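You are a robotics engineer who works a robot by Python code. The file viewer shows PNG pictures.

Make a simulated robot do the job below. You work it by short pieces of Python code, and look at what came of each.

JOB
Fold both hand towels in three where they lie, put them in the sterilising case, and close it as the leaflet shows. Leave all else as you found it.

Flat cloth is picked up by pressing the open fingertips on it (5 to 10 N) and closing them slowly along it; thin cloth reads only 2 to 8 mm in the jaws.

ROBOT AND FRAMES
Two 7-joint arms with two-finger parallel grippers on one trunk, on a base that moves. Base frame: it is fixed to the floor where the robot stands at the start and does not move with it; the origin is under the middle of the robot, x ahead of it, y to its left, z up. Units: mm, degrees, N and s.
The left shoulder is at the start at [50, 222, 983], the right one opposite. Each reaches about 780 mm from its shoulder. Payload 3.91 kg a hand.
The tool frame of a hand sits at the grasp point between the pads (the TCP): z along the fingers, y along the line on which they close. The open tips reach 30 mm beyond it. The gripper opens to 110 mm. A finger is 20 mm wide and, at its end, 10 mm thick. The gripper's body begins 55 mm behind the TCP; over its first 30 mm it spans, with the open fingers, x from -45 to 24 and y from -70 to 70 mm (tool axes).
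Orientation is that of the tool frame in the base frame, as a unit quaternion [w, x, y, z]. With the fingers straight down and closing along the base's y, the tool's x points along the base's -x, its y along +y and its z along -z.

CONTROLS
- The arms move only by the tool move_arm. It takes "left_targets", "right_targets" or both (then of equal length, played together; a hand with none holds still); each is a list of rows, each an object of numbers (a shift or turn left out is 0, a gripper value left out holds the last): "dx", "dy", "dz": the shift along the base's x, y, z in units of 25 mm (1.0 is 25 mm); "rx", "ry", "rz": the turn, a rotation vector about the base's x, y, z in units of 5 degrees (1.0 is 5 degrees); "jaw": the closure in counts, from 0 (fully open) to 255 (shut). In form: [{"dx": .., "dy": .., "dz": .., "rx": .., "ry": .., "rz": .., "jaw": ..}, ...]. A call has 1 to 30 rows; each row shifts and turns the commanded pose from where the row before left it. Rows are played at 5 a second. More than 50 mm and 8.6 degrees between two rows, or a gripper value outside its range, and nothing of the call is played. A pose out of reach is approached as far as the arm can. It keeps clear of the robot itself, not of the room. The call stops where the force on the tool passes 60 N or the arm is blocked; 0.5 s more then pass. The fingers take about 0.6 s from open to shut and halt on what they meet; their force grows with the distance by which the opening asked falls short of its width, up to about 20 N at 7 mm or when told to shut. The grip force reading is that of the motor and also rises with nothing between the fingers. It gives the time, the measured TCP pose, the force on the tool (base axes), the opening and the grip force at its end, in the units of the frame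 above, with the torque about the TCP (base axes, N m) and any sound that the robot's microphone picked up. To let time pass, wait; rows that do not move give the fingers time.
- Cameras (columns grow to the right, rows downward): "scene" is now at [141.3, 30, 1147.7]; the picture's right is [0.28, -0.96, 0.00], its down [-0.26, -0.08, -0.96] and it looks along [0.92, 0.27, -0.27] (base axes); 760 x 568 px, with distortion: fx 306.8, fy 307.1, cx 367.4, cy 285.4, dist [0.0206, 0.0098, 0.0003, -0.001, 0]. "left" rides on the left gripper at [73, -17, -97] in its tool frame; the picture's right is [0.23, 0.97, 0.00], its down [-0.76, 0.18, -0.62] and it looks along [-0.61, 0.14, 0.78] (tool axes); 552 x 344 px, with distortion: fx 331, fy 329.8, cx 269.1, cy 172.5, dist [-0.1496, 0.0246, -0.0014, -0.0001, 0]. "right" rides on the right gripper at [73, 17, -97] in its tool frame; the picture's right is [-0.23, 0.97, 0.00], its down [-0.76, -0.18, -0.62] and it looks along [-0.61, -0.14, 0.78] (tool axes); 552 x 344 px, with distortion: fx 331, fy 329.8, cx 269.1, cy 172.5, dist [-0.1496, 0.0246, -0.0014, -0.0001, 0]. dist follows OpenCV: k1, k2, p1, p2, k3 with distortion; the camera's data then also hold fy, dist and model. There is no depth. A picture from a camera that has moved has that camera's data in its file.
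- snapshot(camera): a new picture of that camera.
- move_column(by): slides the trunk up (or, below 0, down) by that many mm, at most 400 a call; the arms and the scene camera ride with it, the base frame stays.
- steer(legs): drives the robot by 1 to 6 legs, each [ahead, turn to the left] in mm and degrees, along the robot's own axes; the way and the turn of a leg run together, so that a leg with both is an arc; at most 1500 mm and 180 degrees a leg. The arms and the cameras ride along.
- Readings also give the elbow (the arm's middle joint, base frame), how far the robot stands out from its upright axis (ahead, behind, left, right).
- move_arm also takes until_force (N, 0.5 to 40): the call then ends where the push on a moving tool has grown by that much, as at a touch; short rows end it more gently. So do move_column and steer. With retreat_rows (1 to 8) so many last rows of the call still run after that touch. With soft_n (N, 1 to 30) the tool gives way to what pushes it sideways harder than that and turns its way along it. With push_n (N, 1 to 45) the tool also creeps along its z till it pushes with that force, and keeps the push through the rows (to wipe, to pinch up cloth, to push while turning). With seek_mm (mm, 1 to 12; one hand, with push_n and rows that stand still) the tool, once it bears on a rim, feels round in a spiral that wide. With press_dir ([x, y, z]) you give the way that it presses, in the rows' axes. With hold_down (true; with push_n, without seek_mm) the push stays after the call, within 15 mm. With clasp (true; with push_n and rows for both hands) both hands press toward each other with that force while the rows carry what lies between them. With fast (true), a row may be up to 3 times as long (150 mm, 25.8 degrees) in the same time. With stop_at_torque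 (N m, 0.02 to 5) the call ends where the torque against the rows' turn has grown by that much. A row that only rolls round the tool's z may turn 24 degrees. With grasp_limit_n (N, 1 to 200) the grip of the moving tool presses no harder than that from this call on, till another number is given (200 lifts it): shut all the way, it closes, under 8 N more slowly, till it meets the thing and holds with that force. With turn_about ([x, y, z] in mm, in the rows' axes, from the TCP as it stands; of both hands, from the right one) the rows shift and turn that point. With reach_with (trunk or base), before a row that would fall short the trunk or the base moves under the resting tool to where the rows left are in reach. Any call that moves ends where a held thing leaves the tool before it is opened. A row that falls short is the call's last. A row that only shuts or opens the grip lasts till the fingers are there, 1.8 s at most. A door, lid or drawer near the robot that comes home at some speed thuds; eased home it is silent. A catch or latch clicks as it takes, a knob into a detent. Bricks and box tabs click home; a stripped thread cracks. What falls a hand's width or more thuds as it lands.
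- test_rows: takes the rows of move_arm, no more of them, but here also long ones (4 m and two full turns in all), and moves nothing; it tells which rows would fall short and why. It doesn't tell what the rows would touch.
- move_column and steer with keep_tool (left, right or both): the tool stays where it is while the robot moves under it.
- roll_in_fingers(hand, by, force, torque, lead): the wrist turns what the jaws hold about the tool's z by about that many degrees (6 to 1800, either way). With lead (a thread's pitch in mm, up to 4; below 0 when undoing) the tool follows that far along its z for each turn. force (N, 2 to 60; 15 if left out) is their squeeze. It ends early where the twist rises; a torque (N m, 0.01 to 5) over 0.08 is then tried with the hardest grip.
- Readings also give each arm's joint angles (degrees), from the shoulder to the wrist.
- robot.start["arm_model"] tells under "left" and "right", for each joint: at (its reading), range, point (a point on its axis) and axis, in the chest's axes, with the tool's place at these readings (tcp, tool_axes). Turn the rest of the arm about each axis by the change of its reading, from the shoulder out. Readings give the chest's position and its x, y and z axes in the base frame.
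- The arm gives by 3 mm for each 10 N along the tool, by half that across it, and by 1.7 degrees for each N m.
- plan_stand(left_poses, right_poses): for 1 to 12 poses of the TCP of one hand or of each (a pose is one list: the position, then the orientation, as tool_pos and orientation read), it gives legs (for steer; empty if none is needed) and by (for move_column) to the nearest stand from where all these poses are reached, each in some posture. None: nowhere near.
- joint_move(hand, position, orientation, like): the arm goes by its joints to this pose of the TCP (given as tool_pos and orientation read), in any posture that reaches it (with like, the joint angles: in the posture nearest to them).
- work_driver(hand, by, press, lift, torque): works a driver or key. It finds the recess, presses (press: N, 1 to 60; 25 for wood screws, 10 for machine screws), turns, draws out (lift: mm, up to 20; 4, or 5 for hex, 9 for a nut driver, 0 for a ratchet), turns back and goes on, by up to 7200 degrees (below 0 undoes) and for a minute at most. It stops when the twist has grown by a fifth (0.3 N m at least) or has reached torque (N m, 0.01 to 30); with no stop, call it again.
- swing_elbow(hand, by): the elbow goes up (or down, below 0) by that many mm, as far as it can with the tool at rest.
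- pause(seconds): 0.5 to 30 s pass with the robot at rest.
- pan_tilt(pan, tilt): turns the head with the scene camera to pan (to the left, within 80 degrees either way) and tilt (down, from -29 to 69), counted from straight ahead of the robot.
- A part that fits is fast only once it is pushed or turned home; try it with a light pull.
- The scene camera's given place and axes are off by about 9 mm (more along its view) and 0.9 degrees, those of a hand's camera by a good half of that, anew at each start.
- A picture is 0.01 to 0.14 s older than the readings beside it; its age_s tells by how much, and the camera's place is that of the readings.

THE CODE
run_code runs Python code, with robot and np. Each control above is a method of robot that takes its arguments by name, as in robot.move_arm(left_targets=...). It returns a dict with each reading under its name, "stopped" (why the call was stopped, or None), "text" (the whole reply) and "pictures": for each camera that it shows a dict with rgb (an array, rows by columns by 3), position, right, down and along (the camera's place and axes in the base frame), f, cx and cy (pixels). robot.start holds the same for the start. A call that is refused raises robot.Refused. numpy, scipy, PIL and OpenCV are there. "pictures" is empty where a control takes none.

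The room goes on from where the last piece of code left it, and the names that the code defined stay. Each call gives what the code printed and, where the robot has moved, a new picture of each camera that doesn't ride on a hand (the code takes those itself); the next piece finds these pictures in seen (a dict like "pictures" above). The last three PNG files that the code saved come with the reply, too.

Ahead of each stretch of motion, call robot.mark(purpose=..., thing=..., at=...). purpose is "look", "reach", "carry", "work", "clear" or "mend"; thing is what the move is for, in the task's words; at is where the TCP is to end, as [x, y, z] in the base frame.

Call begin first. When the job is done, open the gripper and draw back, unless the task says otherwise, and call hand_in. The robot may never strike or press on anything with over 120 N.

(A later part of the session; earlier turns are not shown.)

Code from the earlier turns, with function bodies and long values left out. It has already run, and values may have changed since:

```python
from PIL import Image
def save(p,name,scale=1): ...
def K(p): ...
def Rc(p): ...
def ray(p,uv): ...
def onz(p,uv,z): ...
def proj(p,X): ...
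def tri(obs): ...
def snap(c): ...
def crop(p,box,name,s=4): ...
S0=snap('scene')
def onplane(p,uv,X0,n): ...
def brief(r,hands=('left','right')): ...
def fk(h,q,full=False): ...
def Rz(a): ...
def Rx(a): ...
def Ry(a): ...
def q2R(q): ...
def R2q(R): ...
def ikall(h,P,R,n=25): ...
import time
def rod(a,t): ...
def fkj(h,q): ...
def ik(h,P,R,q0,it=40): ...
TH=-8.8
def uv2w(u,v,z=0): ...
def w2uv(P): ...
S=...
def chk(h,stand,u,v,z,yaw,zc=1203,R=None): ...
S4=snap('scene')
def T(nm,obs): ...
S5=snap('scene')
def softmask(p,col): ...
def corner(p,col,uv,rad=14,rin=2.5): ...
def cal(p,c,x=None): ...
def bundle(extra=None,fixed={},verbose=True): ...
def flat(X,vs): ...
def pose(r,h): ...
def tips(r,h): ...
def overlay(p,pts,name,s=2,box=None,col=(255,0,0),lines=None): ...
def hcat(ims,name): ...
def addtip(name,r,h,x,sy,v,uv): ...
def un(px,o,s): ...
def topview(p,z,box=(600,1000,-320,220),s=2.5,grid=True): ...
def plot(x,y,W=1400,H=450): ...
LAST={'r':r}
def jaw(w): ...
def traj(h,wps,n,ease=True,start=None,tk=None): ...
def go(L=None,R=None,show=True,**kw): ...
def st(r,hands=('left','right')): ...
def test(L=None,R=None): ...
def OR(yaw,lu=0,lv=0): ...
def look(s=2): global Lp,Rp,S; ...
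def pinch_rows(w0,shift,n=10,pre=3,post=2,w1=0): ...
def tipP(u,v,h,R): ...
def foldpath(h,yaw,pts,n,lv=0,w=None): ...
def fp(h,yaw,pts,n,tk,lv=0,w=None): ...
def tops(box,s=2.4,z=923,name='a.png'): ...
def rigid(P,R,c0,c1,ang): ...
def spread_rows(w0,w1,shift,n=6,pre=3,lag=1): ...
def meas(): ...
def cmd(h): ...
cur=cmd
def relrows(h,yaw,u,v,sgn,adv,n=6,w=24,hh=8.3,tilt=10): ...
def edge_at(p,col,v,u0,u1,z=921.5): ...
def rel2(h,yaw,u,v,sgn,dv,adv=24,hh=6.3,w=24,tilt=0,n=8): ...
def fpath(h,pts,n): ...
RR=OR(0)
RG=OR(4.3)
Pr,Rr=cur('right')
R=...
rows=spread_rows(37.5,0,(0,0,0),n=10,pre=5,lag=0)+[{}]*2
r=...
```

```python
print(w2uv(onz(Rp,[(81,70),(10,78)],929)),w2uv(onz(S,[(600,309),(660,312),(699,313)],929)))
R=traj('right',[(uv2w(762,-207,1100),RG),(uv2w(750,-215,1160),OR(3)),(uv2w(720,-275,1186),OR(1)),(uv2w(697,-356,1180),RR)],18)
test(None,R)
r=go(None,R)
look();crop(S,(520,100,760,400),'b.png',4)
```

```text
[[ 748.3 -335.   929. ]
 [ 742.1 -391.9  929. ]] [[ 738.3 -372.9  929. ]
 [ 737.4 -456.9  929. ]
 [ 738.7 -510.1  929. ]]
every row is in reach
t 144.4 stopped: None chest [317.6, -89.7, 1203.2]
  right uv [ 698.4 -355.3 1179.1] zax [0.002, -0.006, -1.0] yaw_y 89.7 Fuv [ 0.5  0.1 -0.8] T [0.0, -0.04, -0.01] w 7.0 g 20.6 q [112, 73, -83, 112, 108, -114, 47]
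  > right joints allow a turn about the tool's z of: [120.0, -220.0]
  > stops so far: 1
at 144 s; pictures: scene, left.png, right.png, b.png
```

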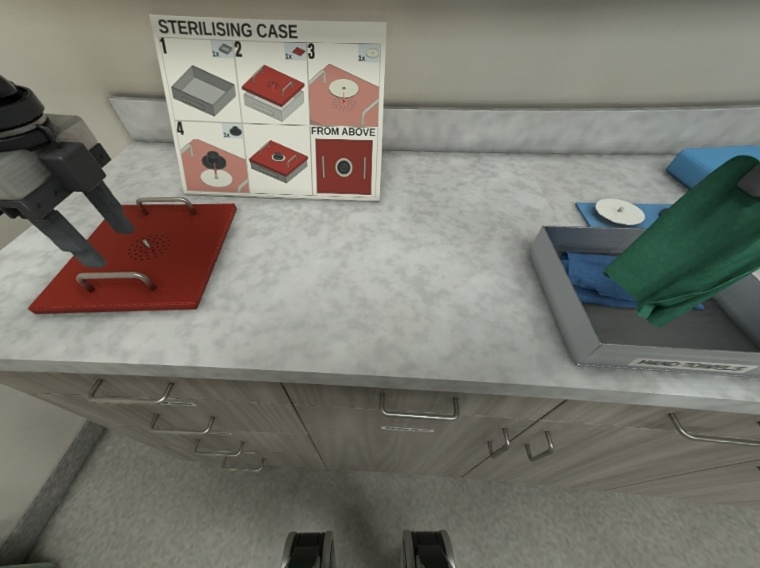

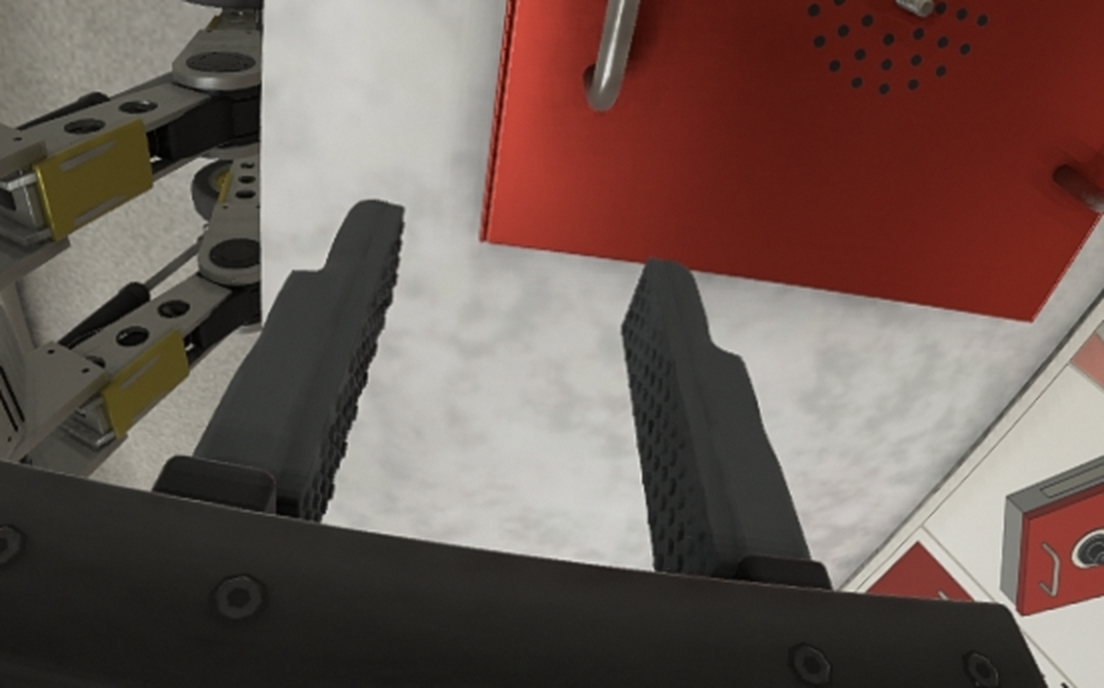

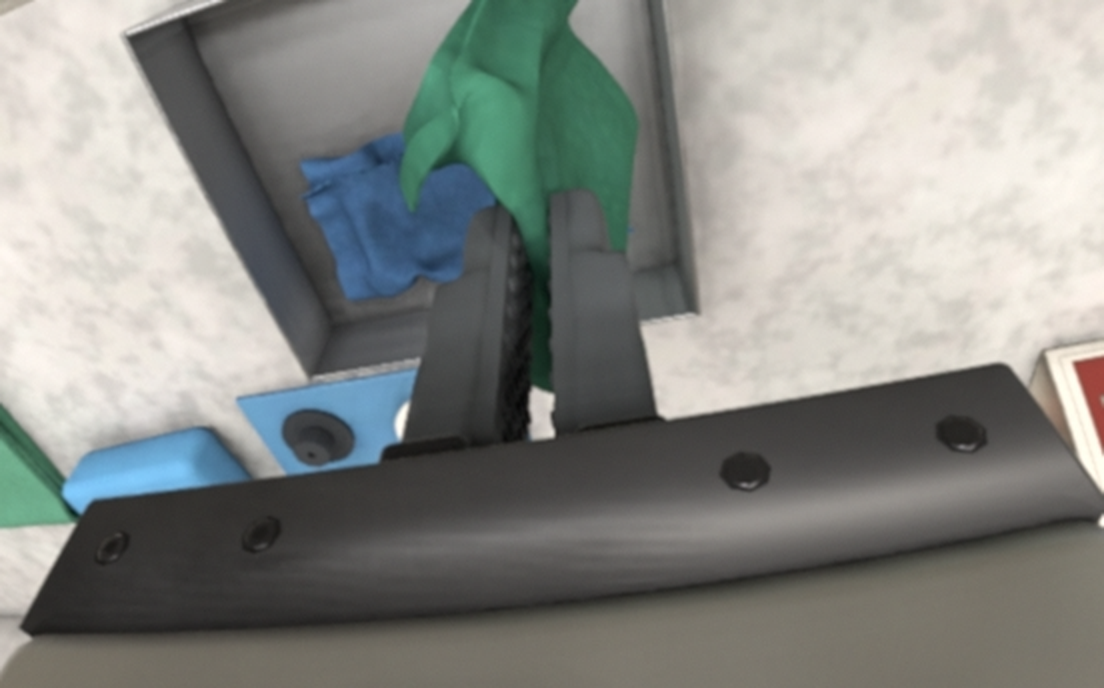

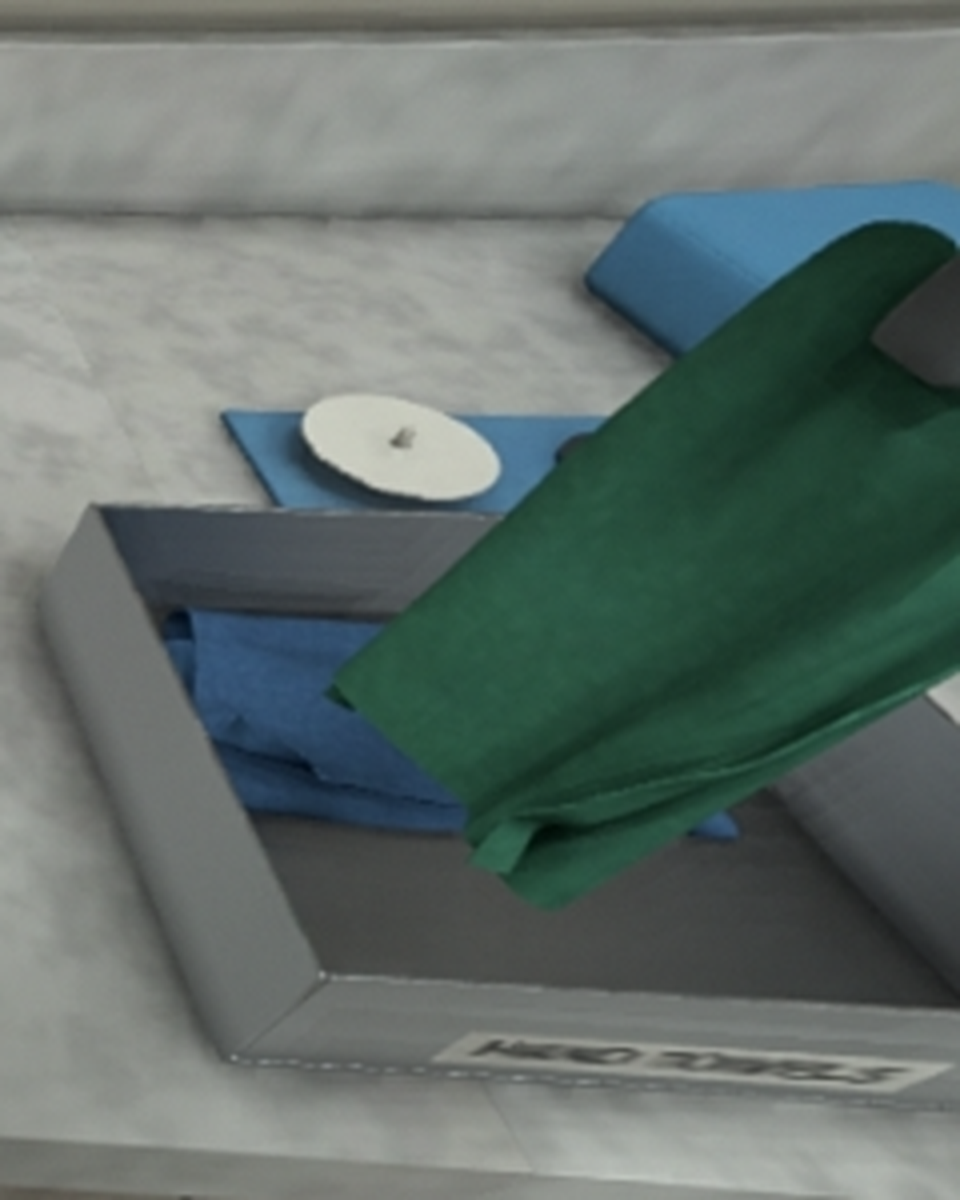

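```python
S9,R9=S,Rp
T('far bottom',[(S,(602,272)),(Rp,(318,60))]);print(w2uv(onz(S,[(657,326)],1008)))
R=traj('right',[(uv2w(699,-346,1140),RR),(uv2w(699,-343,1102),RR),(uv2w(699,-365,1070),RR),(uv2w(698,-405,1024),RR),(uv2w(697,-452,979),RR),(uv2w(697,-468,966),RR)],22)
test(None,R)
r=go(None,R)
look();crop(S,(520,180,760,380),'b.png',5)
```

```text
far bottom [ 673.3 -430.9 1009.2] uv [ 731.3 -322.9 1009.2] [array([0., 0.]), array([0., 0.])]
[[ 651.6 -347.4 1008. ]]
every row is in reach
t 151.3 stopped: None chest [317.5, -89.7, 1203.3]
  right uv [ 696.3 -467.6  965.5] zax [0.004, 0.004, -1.0] yaw_y 90.4 Fuv [ 0.1 -0.5 -0.9] T [0.02, 0.0, -0.01] w 6.9 g 20.0 q [90, 90, -99, 109, 87, -81, 22]
  > right joints allow a turn about the tool's z of: [150.0, -190.0]
  > stops so far: 1
at 151 s; pictures: scene, left.png, right.png, b.png
```

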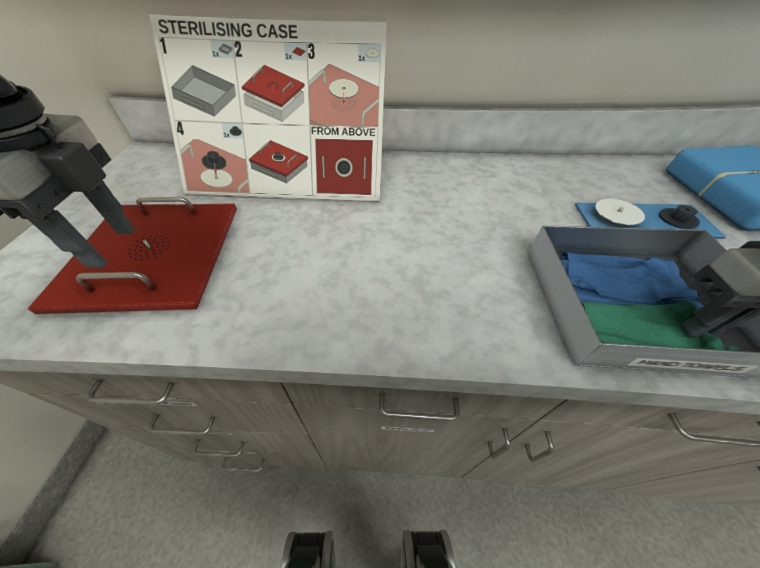

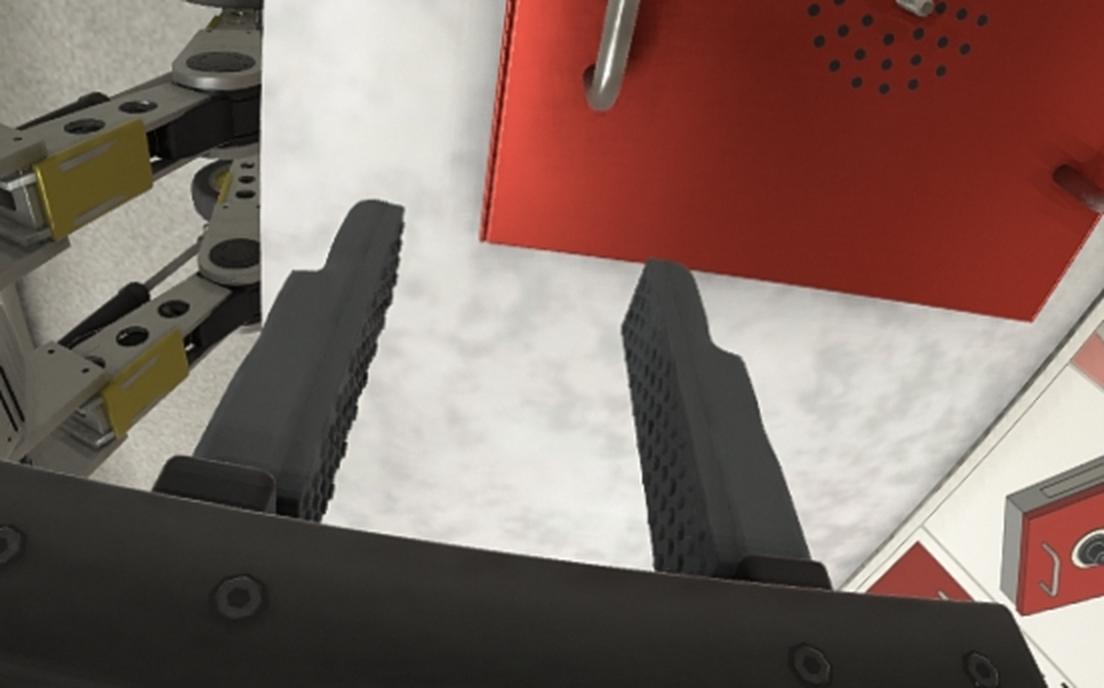

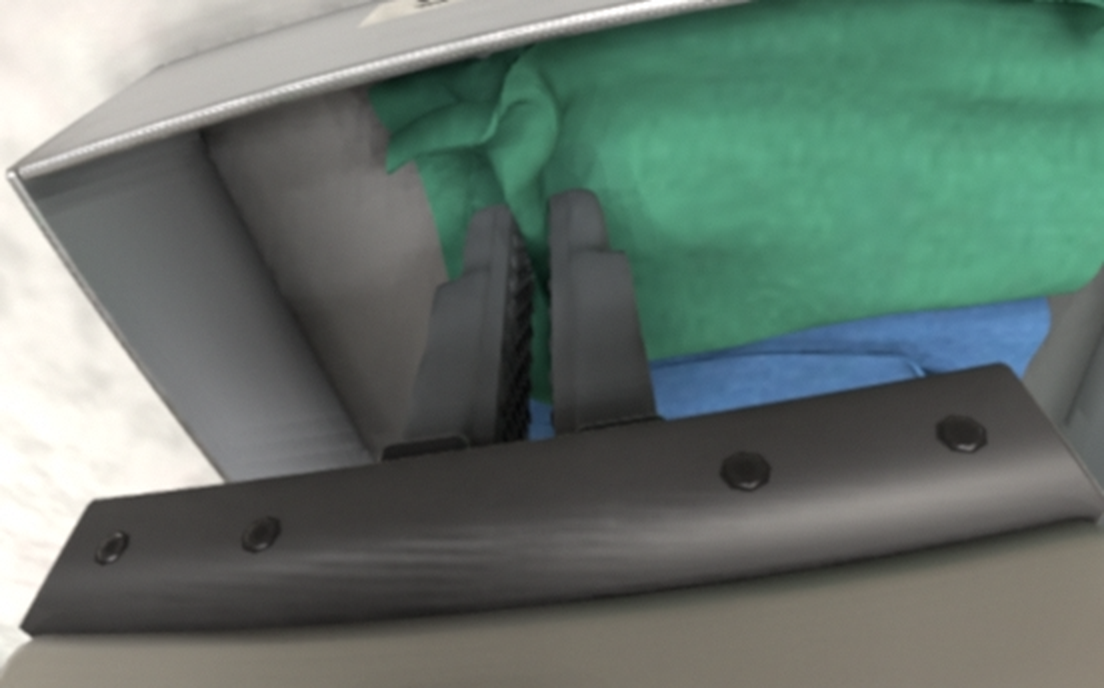

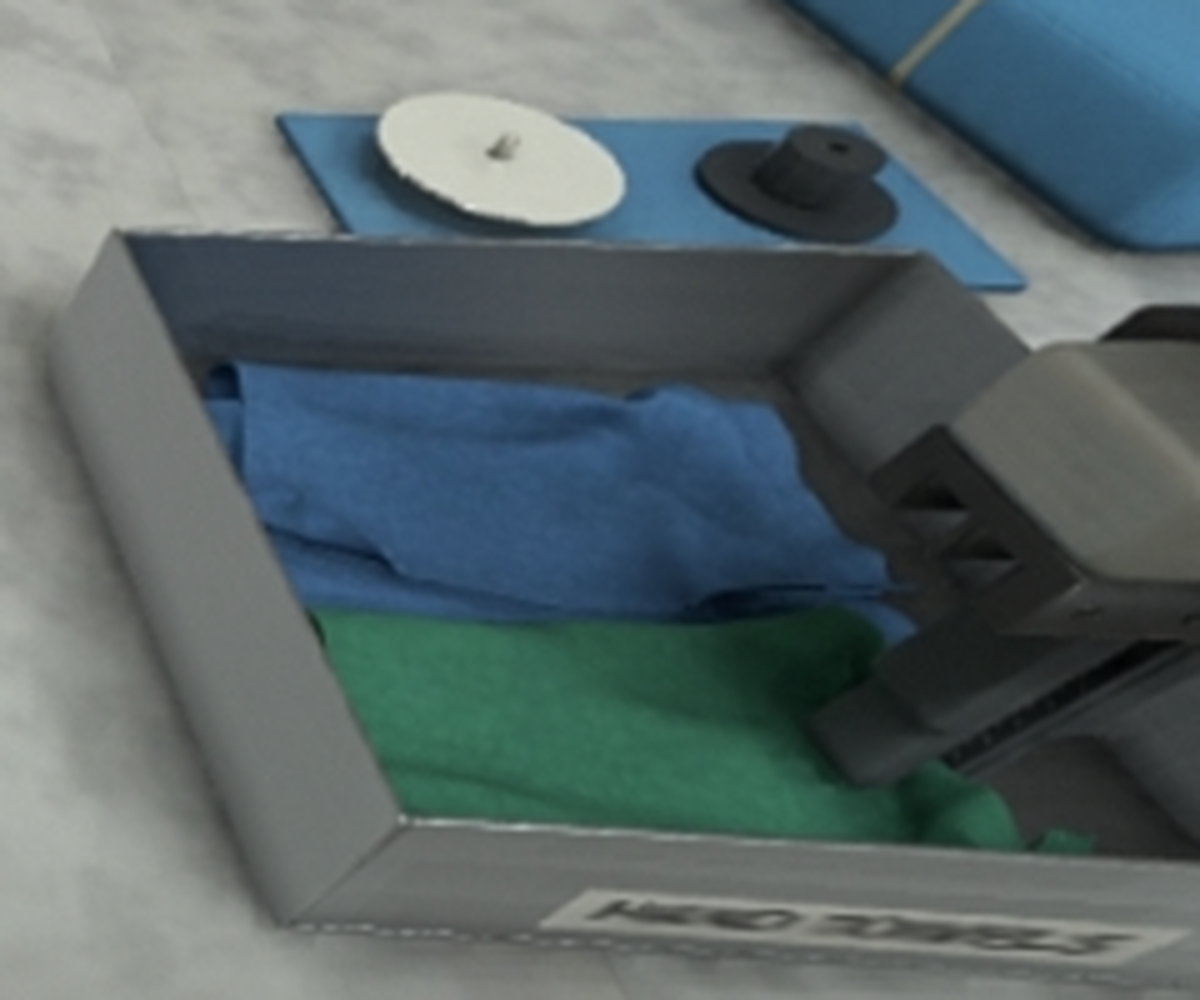

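```python
robot.mark(purpose='work',thing='folded green hand towel: smooth the pinch',at=uv2w(696,-487,959).tolist())
rows=[dict(dz=-5/25)]+[{}]*4+spread_rows(4,39,uv2w(0,-19,0),n=7,pre=0,lag=0)+[{}]
r=go(None,rows,push_n=4)
look();crop(S,(520,180,760,380),'b.png',5)
```

```text
t 154.0 stopped: None chest [317.3, -89.3, 1203.3]
  right uv [ 697.5 -486.3  958.3] zax [0.004, 0.0, -1.0] yaw_y 90.4 Fuv [-0.2  1.1  3.9] T [-0.08, -0.01, 0.03] w 38.8 g 0.1 q [88, 91, -99, 106, 87, -80, 18]
  > right joints allow a turn about the tool's z of: [150.0, -190.0]
  > stops so far: 1
at 154 s; pictures: scene, left.png, right.png, b.png
```

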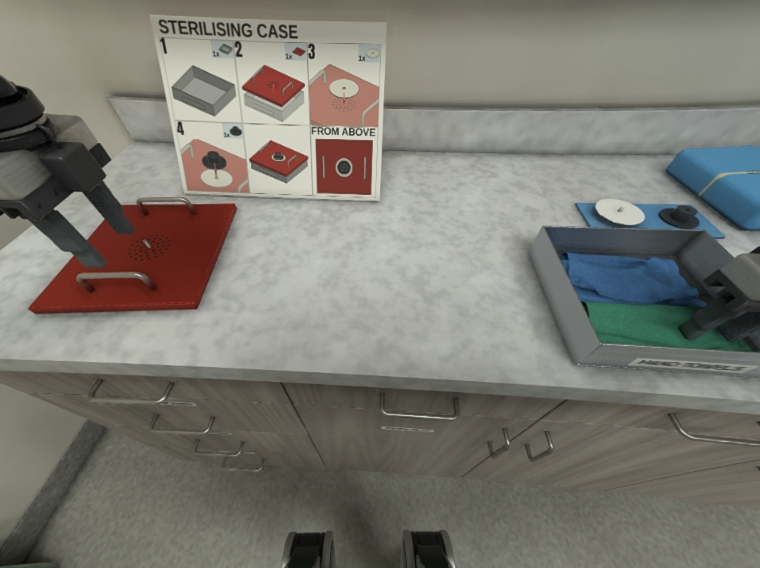

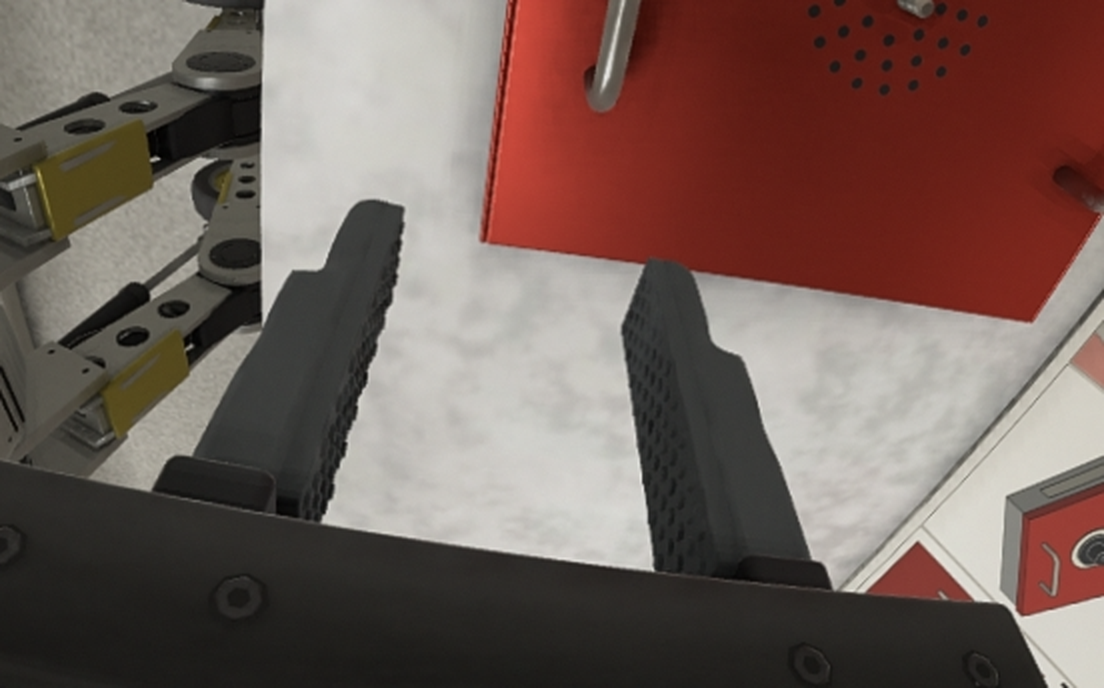

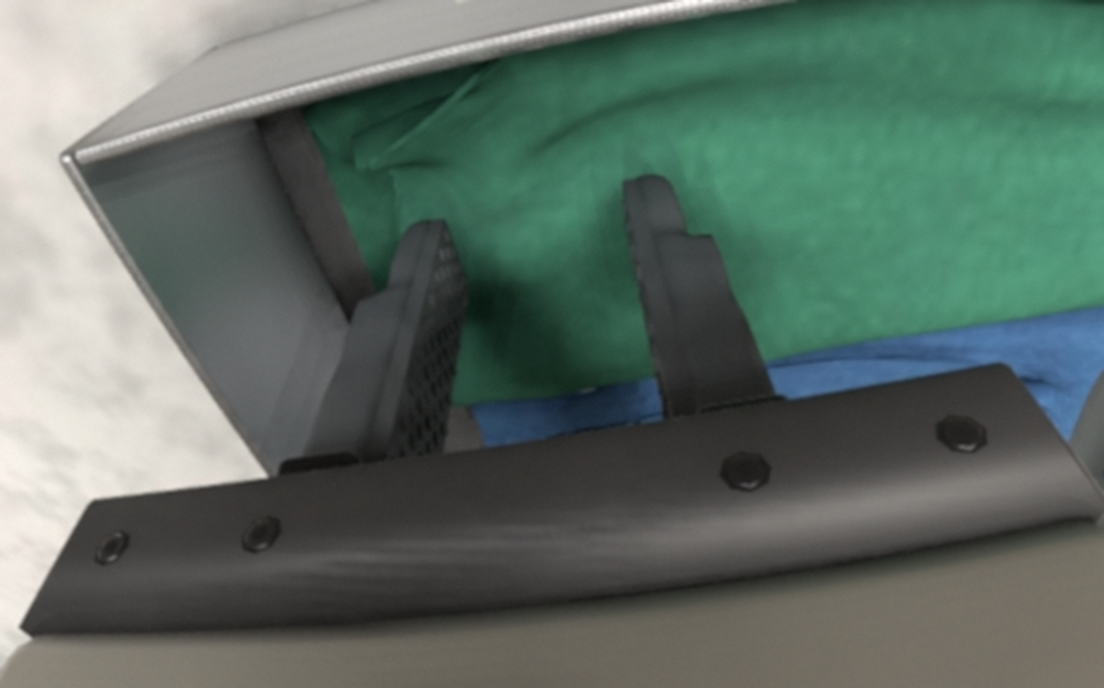

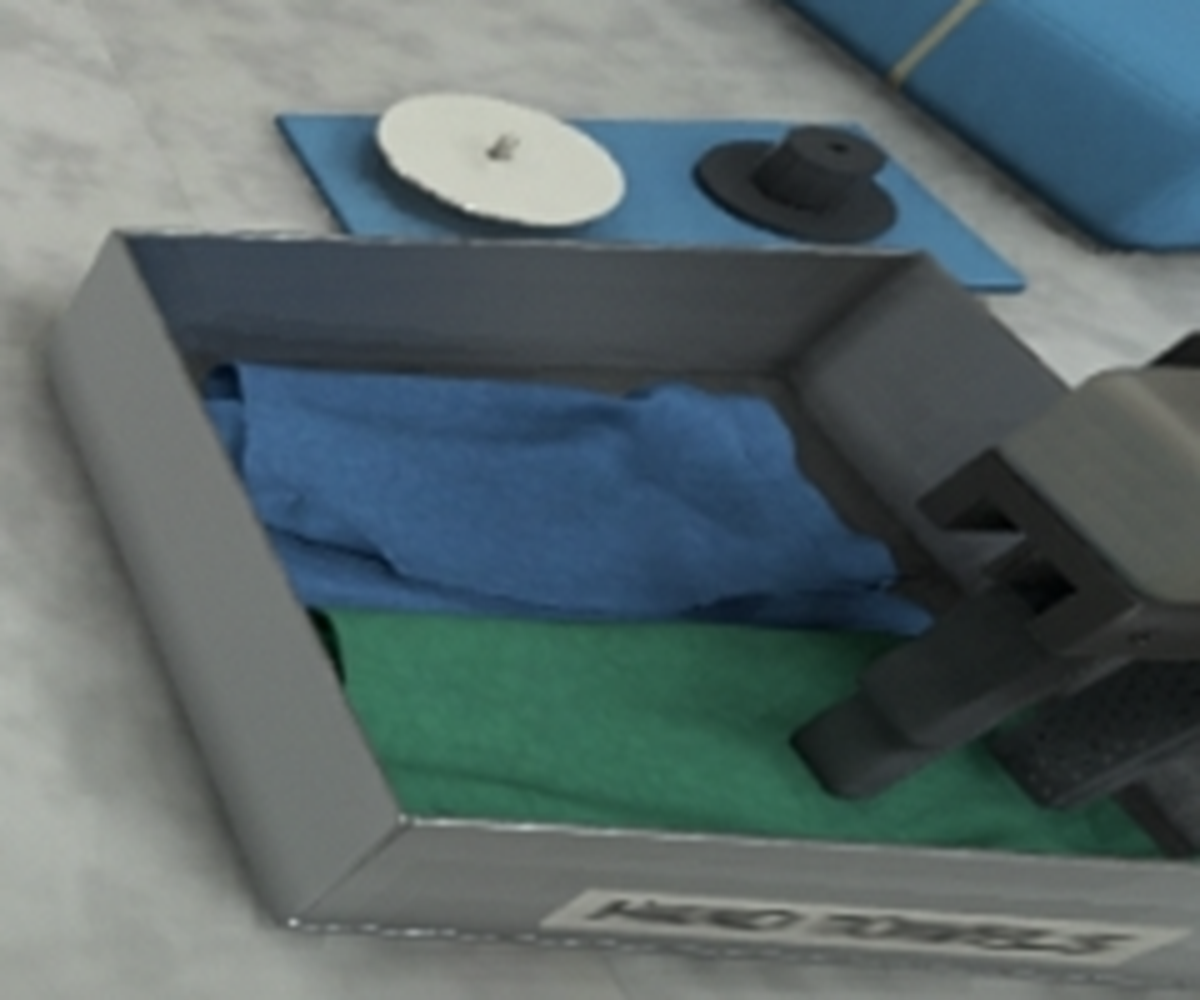

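```python
robot.mark(purpose='clear',thing='sterilising case',at=uv2w(690,-400,1140).tolist())
Pr,Rr=cur('right')
r=go(None,traj('right',[(Pr+[0,0,45],RR),(uv2w(680,-410,1150),RR,50)],9))
look();S10,L10,R10=S,Lp,Rp
crop(S,(20,185,250,325),'b.png',6)
```

```text
t 156.6 stopped: None chest [317.5, -89.7, 1203.3]
  right uv [ 679.6 -410.5 1150.7] zax [-0.004, 0.002, -1.0] yaw_y 89.7 Fuv [-0.1 -1.3 -0.5] T [0.03, -0.01, -0.01] w 50.1 g 0.0 q [103, 83, -76, 113, 103, -114, 36]
  > right joints allow a turn about the tool's z of: [130.0, -200.0]
  > stops so far: 1
at 157 s; pictures: scene, left.png, right.png, b.png
```

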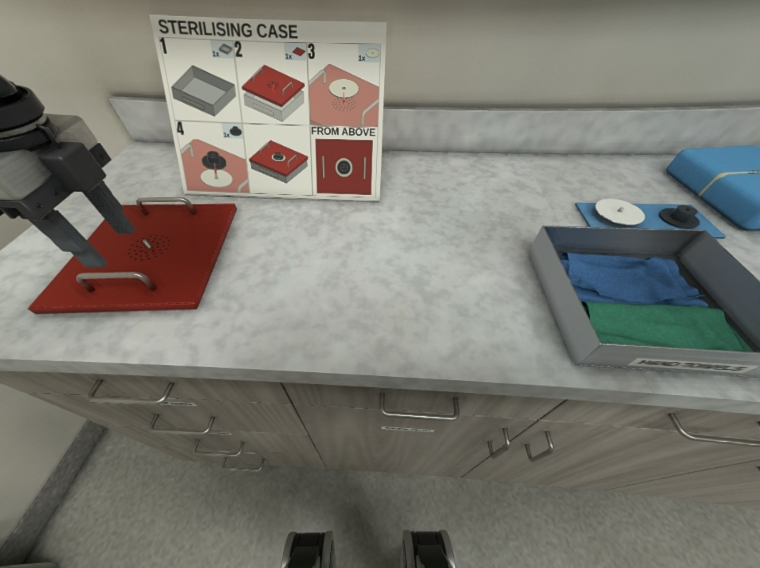

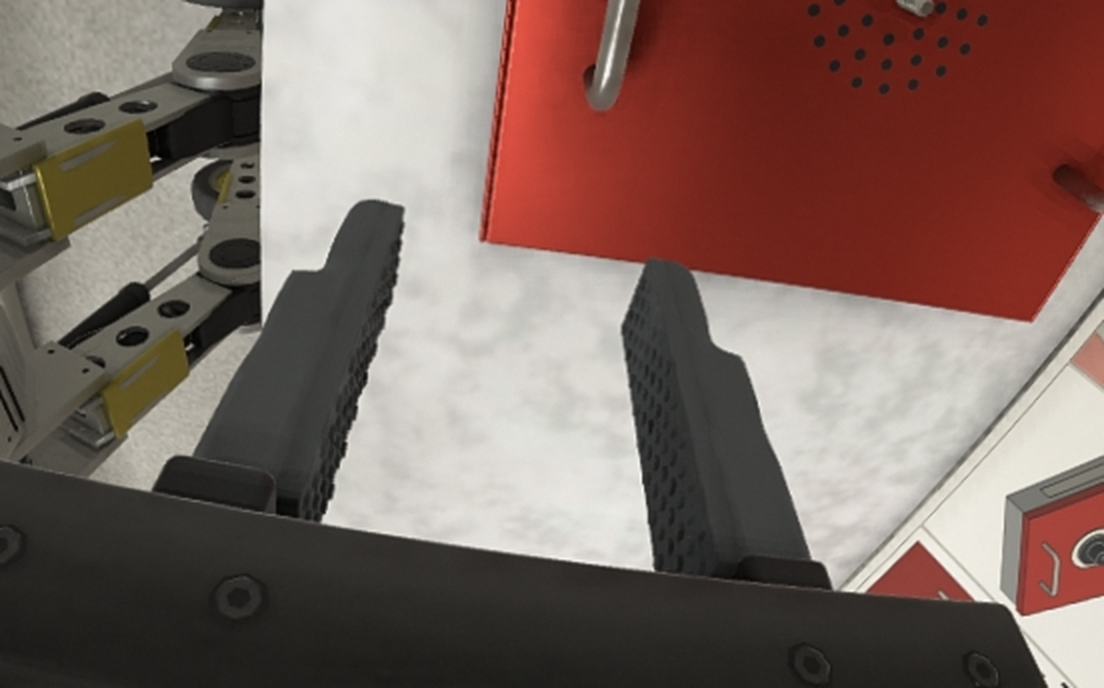

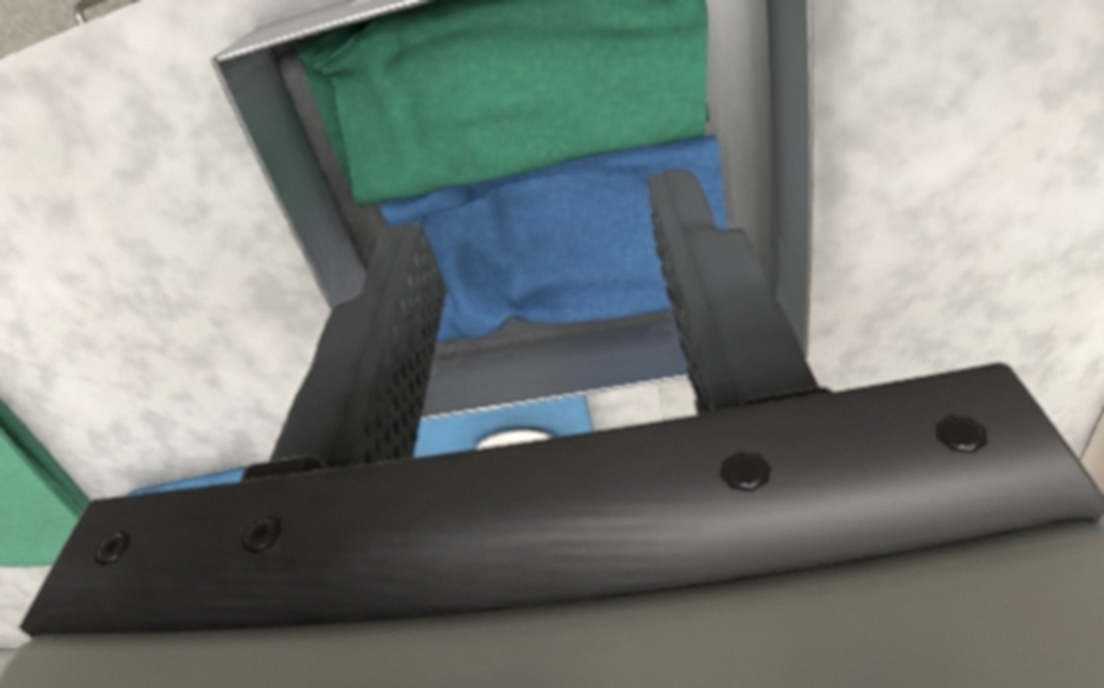

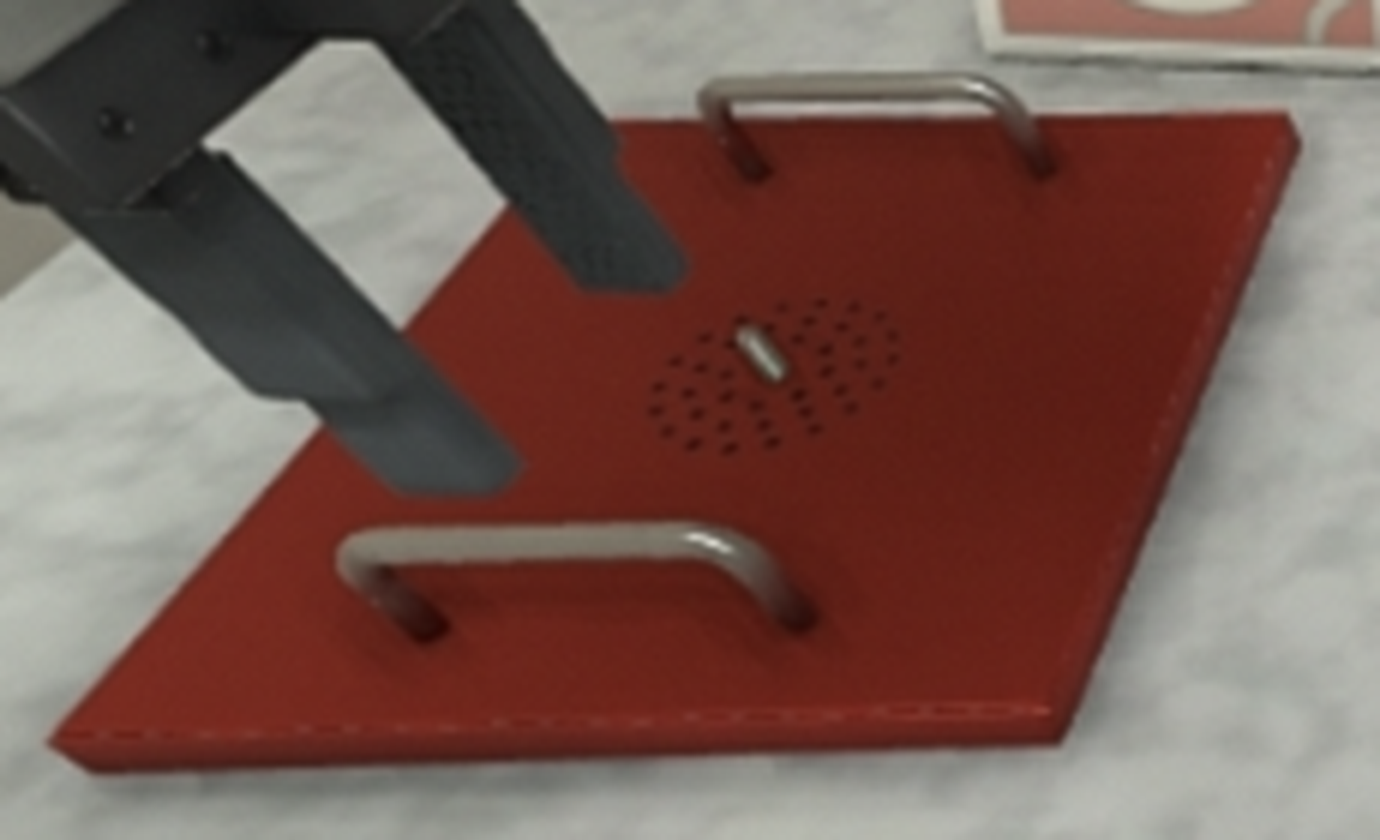

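```python
def gridcrop(p,box,s,name=None,step=10):
    from PIL import ImageDraw
    im=Image.fromarray(p['rgb']).crop(box).resize((int((box[2]-box[0])*s),int((box[3]-box[1])*s)),Image.BICUBIC);d=ImageDraw.Draw(im)
    for x in range(-(-box[0]//step)*step,box[2],step):
        X=(x+.5-box[0])*s;d.line([X,0,X,6],fill=(255,255,0));d.text((X+2,4),str(x),fill=(255,255,0))
    for y in range(-(-box[1]//step)*step,box[3],step):
        Y=(y+.5-box[1])*s;d.line([0,Y,6,Y],fill=(255,255,0));d.text((8,Y-5),str(y),fill=(255,255,0))
    if name: im.save(name)
    return im
S4c=cal(S4,'scene');S5c=cal(S5,'scene');S0c=cal(S0,'scene')
P6=lambda x,y:un((x,y),(20,185),6)
T('nr bot',[(S10,P6(1062,744)),(L10,(240.5,120.5)),(S0c,un((1055,471),(225,230),6))])
T('nl bot',[(S10,P6(92,772)),(S0c,un((483,405),(225,230),6))])
T('nl top',[(S10,P6(48,741)),(S0c,un((481,375),(225,230),6))])
T('fr bot',[(S10,P6(1300,147)),(L10,(515.5,161)),(S0c,un((1187,298),(225,230),6))])
T('near handle r base',[(S10,P6(798,618)),(L10,(297,40)),(S0c,un((893,388),(225,230),6))])
T('near handle l base',[(S10,P6(428,627)),(S0c,un((678,368),(225,230),6))])
T('far handle r base',[(S10,P6(1043,168)),(L10,(533,89)),(S0c,un((1028,272),(225,230),6))])
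T('far handle l base',[(S10,P6(753,170)),(S0c,un((848,258),(225,230),6))])
T('pin top',[(S10,P6(746,334)),(L10,(461,4)),(S0c,un((867,283),(225,230),6))])
T('near bar mid',[(S10,P6(540,543)),(S0c,un((783,297),(225,230),6))])
T('far bar mid',[(S10,P6(853,85)),(S0c,un((938,201),(225,230),6))])
print(w2uv(onz(S10,[P6(1062,744),P6(92,772),P6(1300,147)],920)))
print(w2uv(onz(S10,[P6(798,618),P6(428,627),P6(1043,168),P6(753,170),P6(778,373)],935)))
gridcrop(S10,(520,190,760,380),6,'a.png')
gridcrop(R9,(40,0,380,250),4,'b.png',20)
```

```text
nr bot [736.8 129.5 923.1] uv [708.3 240.7 923.1] [array([ 0.6, -0.6]), array([-1.8, -4. ]), array([ 1. , -0.6])]
nl bot [754.3 360.2 921. ] uv [690.3 471.3 921. ] [array([-0.2, -0. ]), array([0.1, 0.1])]
nl top [755.1 360.7 932.9] uv [691.1 472.  932.9] [array([-0.1, -0. ]), array([0., 0.])]
fr bot [992.8 113.1 922.6] uv [963.8 263.6 922.6] [array([ 0.3, -2. ]), array([-4.2, -5.3]), array([ 0.5, -0.7])]
near handle r base [774.3 199.1 935.5] uv [734.8 315.2 935.5] [array([0. , 0.1]), array([-0.3, -1.7]), array([ 0.5, -0.2])]
near handle l base [782.4 289.9 933.7] uv [728.8 406.2 933.7] [array([0.4, 0.1]), array([-0.1, -0.1])]
far handle r base [963.9 185.4 935.8] uv [924.2 330.7 935.8] [array([ 0. , -0.2]), array([-0.4, -0.5]), array([ 0., -0.])]
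far handle l base [970.5 275.4 935.6] uv [916.9 420.7 935.6] [array([0.1, 0.1]), array([-0., -0.])]
pin top [870.9 237.  949.9] uv [824.4 367.4 949.9] [array([-0.2,  0.3]), array([ 0.6, -0.2]), array([ 0.2, -0.1])]
near bar mid [778.  243.8 966. ] uv [731.5 360.  966. ] [array([-0.5, -0.1]), array([0.2, 0.2])]
far bar mid [968.6 230.  966.2] uv [922.  375.5 966.2] [array([-0.1, -0.1]), array([0.1, 0.1])]
[[709.3 243.3 920. ]
 [690.9 472.3 920. ]
 [960.6 264.1 920. ]]
[[735.3 315.8 935. ]
 [728.  405.4 935. ]
 [924.6 331.3 935. ]
 [917.8 421.7 935. ]
 [825.2 366.8 935. ]]
at 157 s; pictures: a.png, b.png
```

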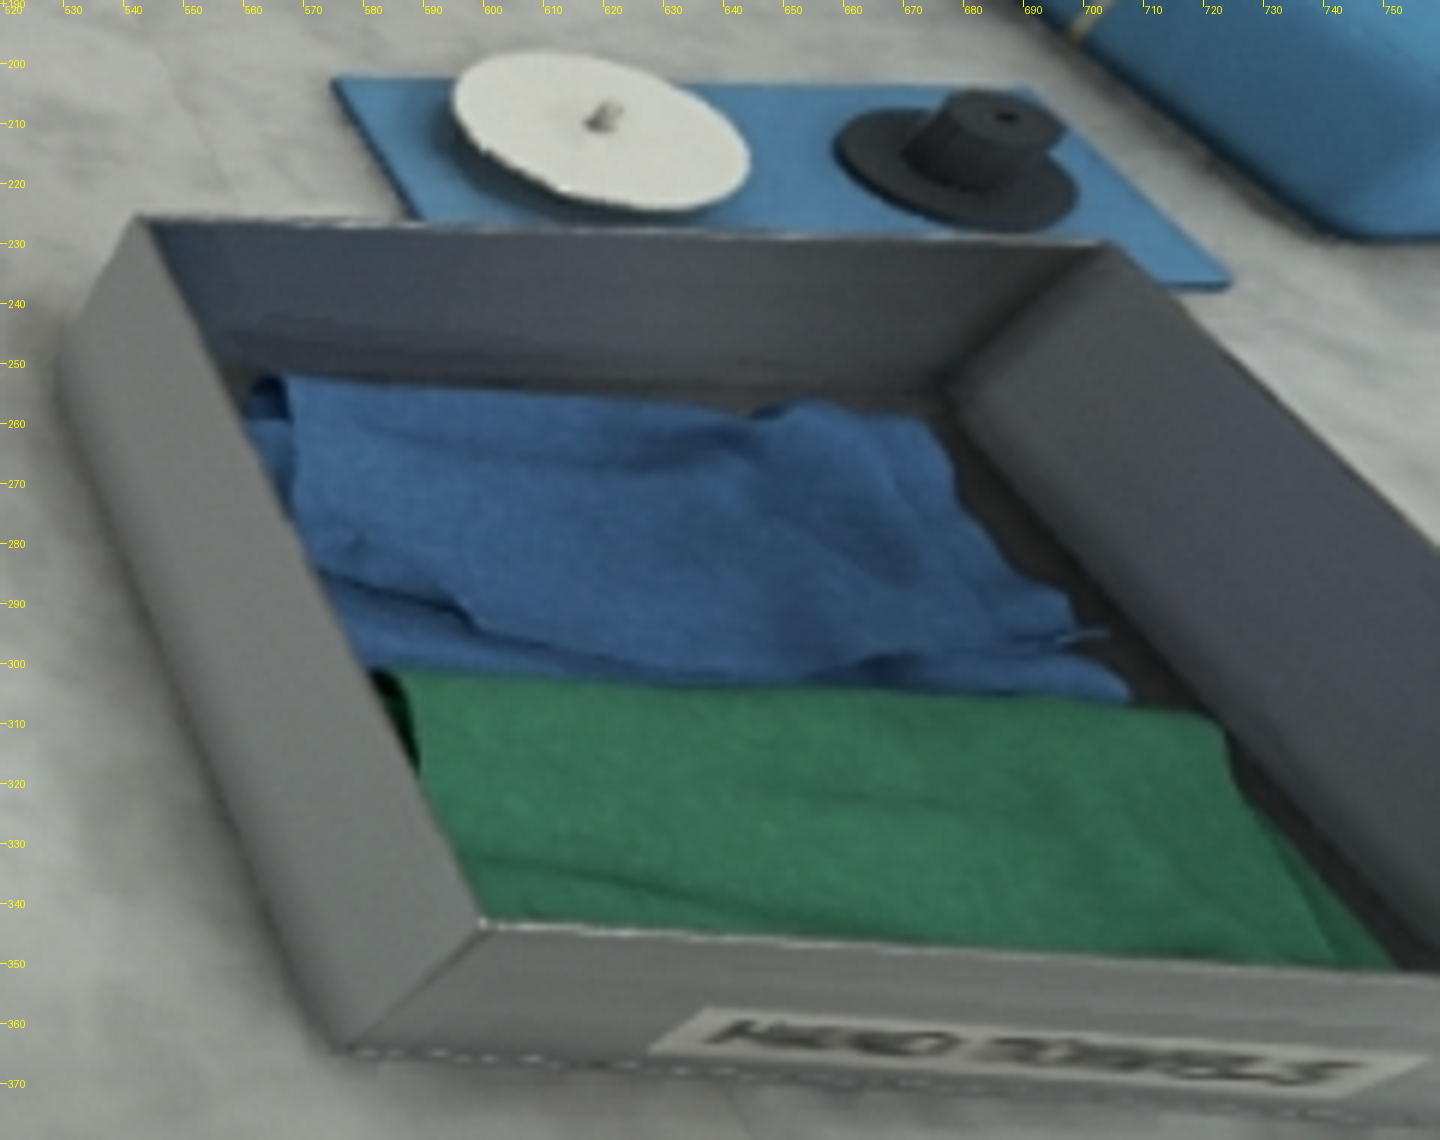

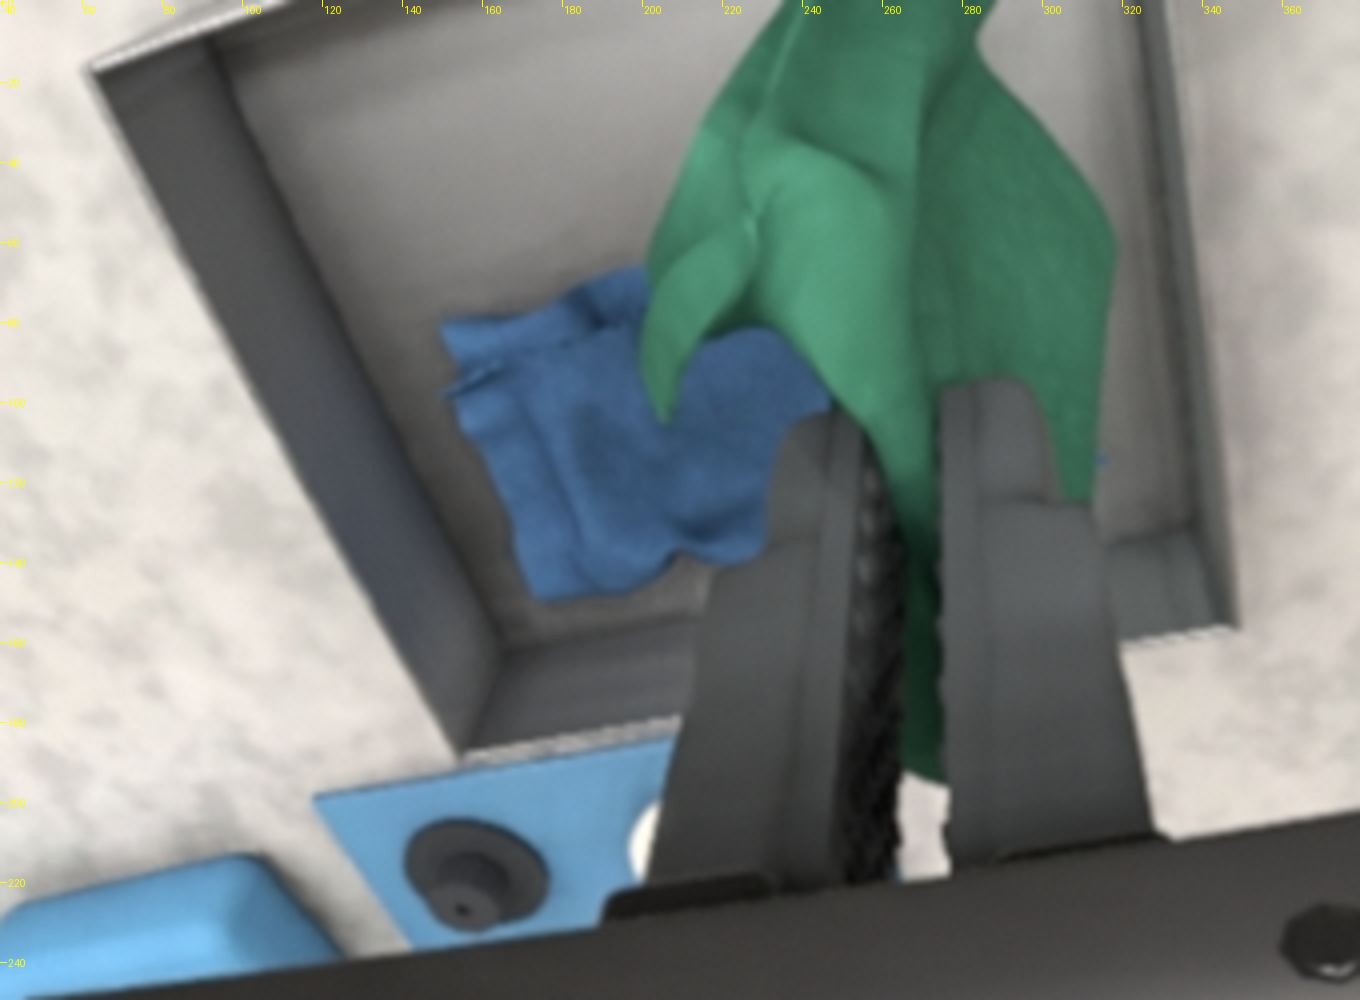

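```python
def PS(P,R): return [float(x) for x in P]+[float(x) for x in R2q(R)]
def endpose(legs):
    x,y,a=LAST['r']['robot x, y, heading']
    for d,t in legs:
        ch=d if abs(t)<1e-6 else d*2*np.sin(np.radians(t)/2)/np.radians(t)
        x+=ch*np.cos(np.radians(a+t/2));y+=ch*np.sin(np.radians(a+t/2));a+=t
    return w2uv([x,y,0])[:2],a-TH
HN=uv2w(731.5,360.3,968);HF=uv2w(921.5,376,968)
for nm,l,rr in [('L near R far',[PS(HN,OR(-85.3))],[PS(HF,OR(94.7))]),('L far R near',[PS(HF,OR(-85.3))],[PS(HN,OR(94.7))]),
   ('case',[PS(uv2w(750,-327,1015),OR(0))],[PS(uv2w(750,-517,1015),OR(0)),PS(uv2w(965,-497,965),OR(0)),PS(uv2w(966,-608,960),OR(0))]),
   ('deep',None,[PS(uv2w(1100,-200,965),OR(0))]),('deep2',[PS(uv2w(1050,-100,965),OR(0))],[PS(uv2w(1050,-300,965),OR(0))])]:
    kw={}
    if l: kw['left_poses']=l
    if rr: kw['right_poses']=rr
    o=robot.plan_stand(**kw);print(nm,o['text'].replace('\n',' | '))
    if o.get('legs') is not None: print('   ->',endpose(o['legs']))
```

```text
L near R far legs: None | by: None
L far R near legs: None | by: None
case legs: [[0.0, 80.5], [-456.2, 0.0], [0.0, -50.5]] | by: 0.0
   -> (array([ 274.8, -491. ]), 33.2)
deep legs: None | by: None
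deep2 legs: None | by: None
at 157 s; pictures: scene
```

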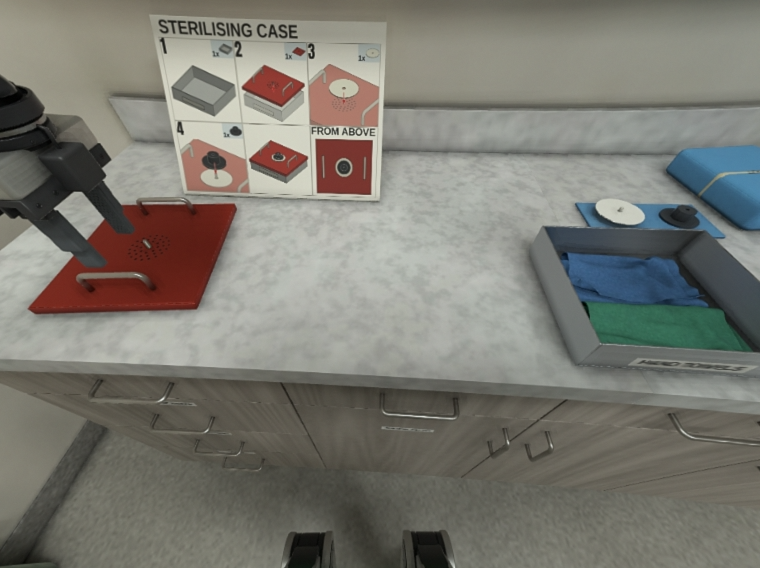

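```python
t=time.time()
for h,u,v in [('right',900,200),('right',1000,100),('right',1040,0),('right',1020,-200),('left',1020,-200),('left',950,-400),('left',1050,-100),('right',921,376)]:
    o=robot.plan_stand(**{h+'_poses':[PS(uv2w(u,v,968),OR(0))]})
    print(h,u,v,o['text'].replace('\n',' | '),endpose(o['legs']) if o.get('legs') is not None else None)
print(time.time()-t)
```

```text
right 900 200 legs: [[0.0, -90.0], [-225.0, 0.0], [0.0, 120.0]] | by: 0.0 (array([312.3, 187.1]), 33.2)
right 1000 100 legs: [[0.0, -90.0], [-75.0, 0.0], [0.0, 150.0]] | by: 0.0 (array([320.7,  37.3]), 63.2)
right 1040 0 legs: [[0.0, -90.0], [-75.0, 0.0], [0.0, 150.0]] | by: 0.0 (array([320.7,  37.3]), 63.2)
right 1020 -200 legs: [[0.0, -90.0], [-75.0, 0.0], [0.0, 150.0]] | by: 0.0 (array([320.7,  37.3]), 63.2)
left 1020 -200 legs: [[0.0, -90.0], [-75.0, 0.0]] | by: 0.0 (array([320.7,  37.3]), -86.8)
left 950 -400 legs: [[0.0, 78.7], [-382.4, 0.0], [0.0, -138.7]] | by: 0.0 (array([ 271. , -416.1]), -56.79999999999998)
left 1050 -100 legs: [[0.0, -90.0], [-75.0, 0.0]] | by: 0.0 (array([320.7,  37.3]), -86.8)
right 921 376 legs: [[0.0, -90.0], [-225.0, 0.0], [0.0, 150.0]] | by: 0.0 (array([312.3, 187.1]), 63.2)
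2.9205968379974365
at 157 s; pictures: scene
```

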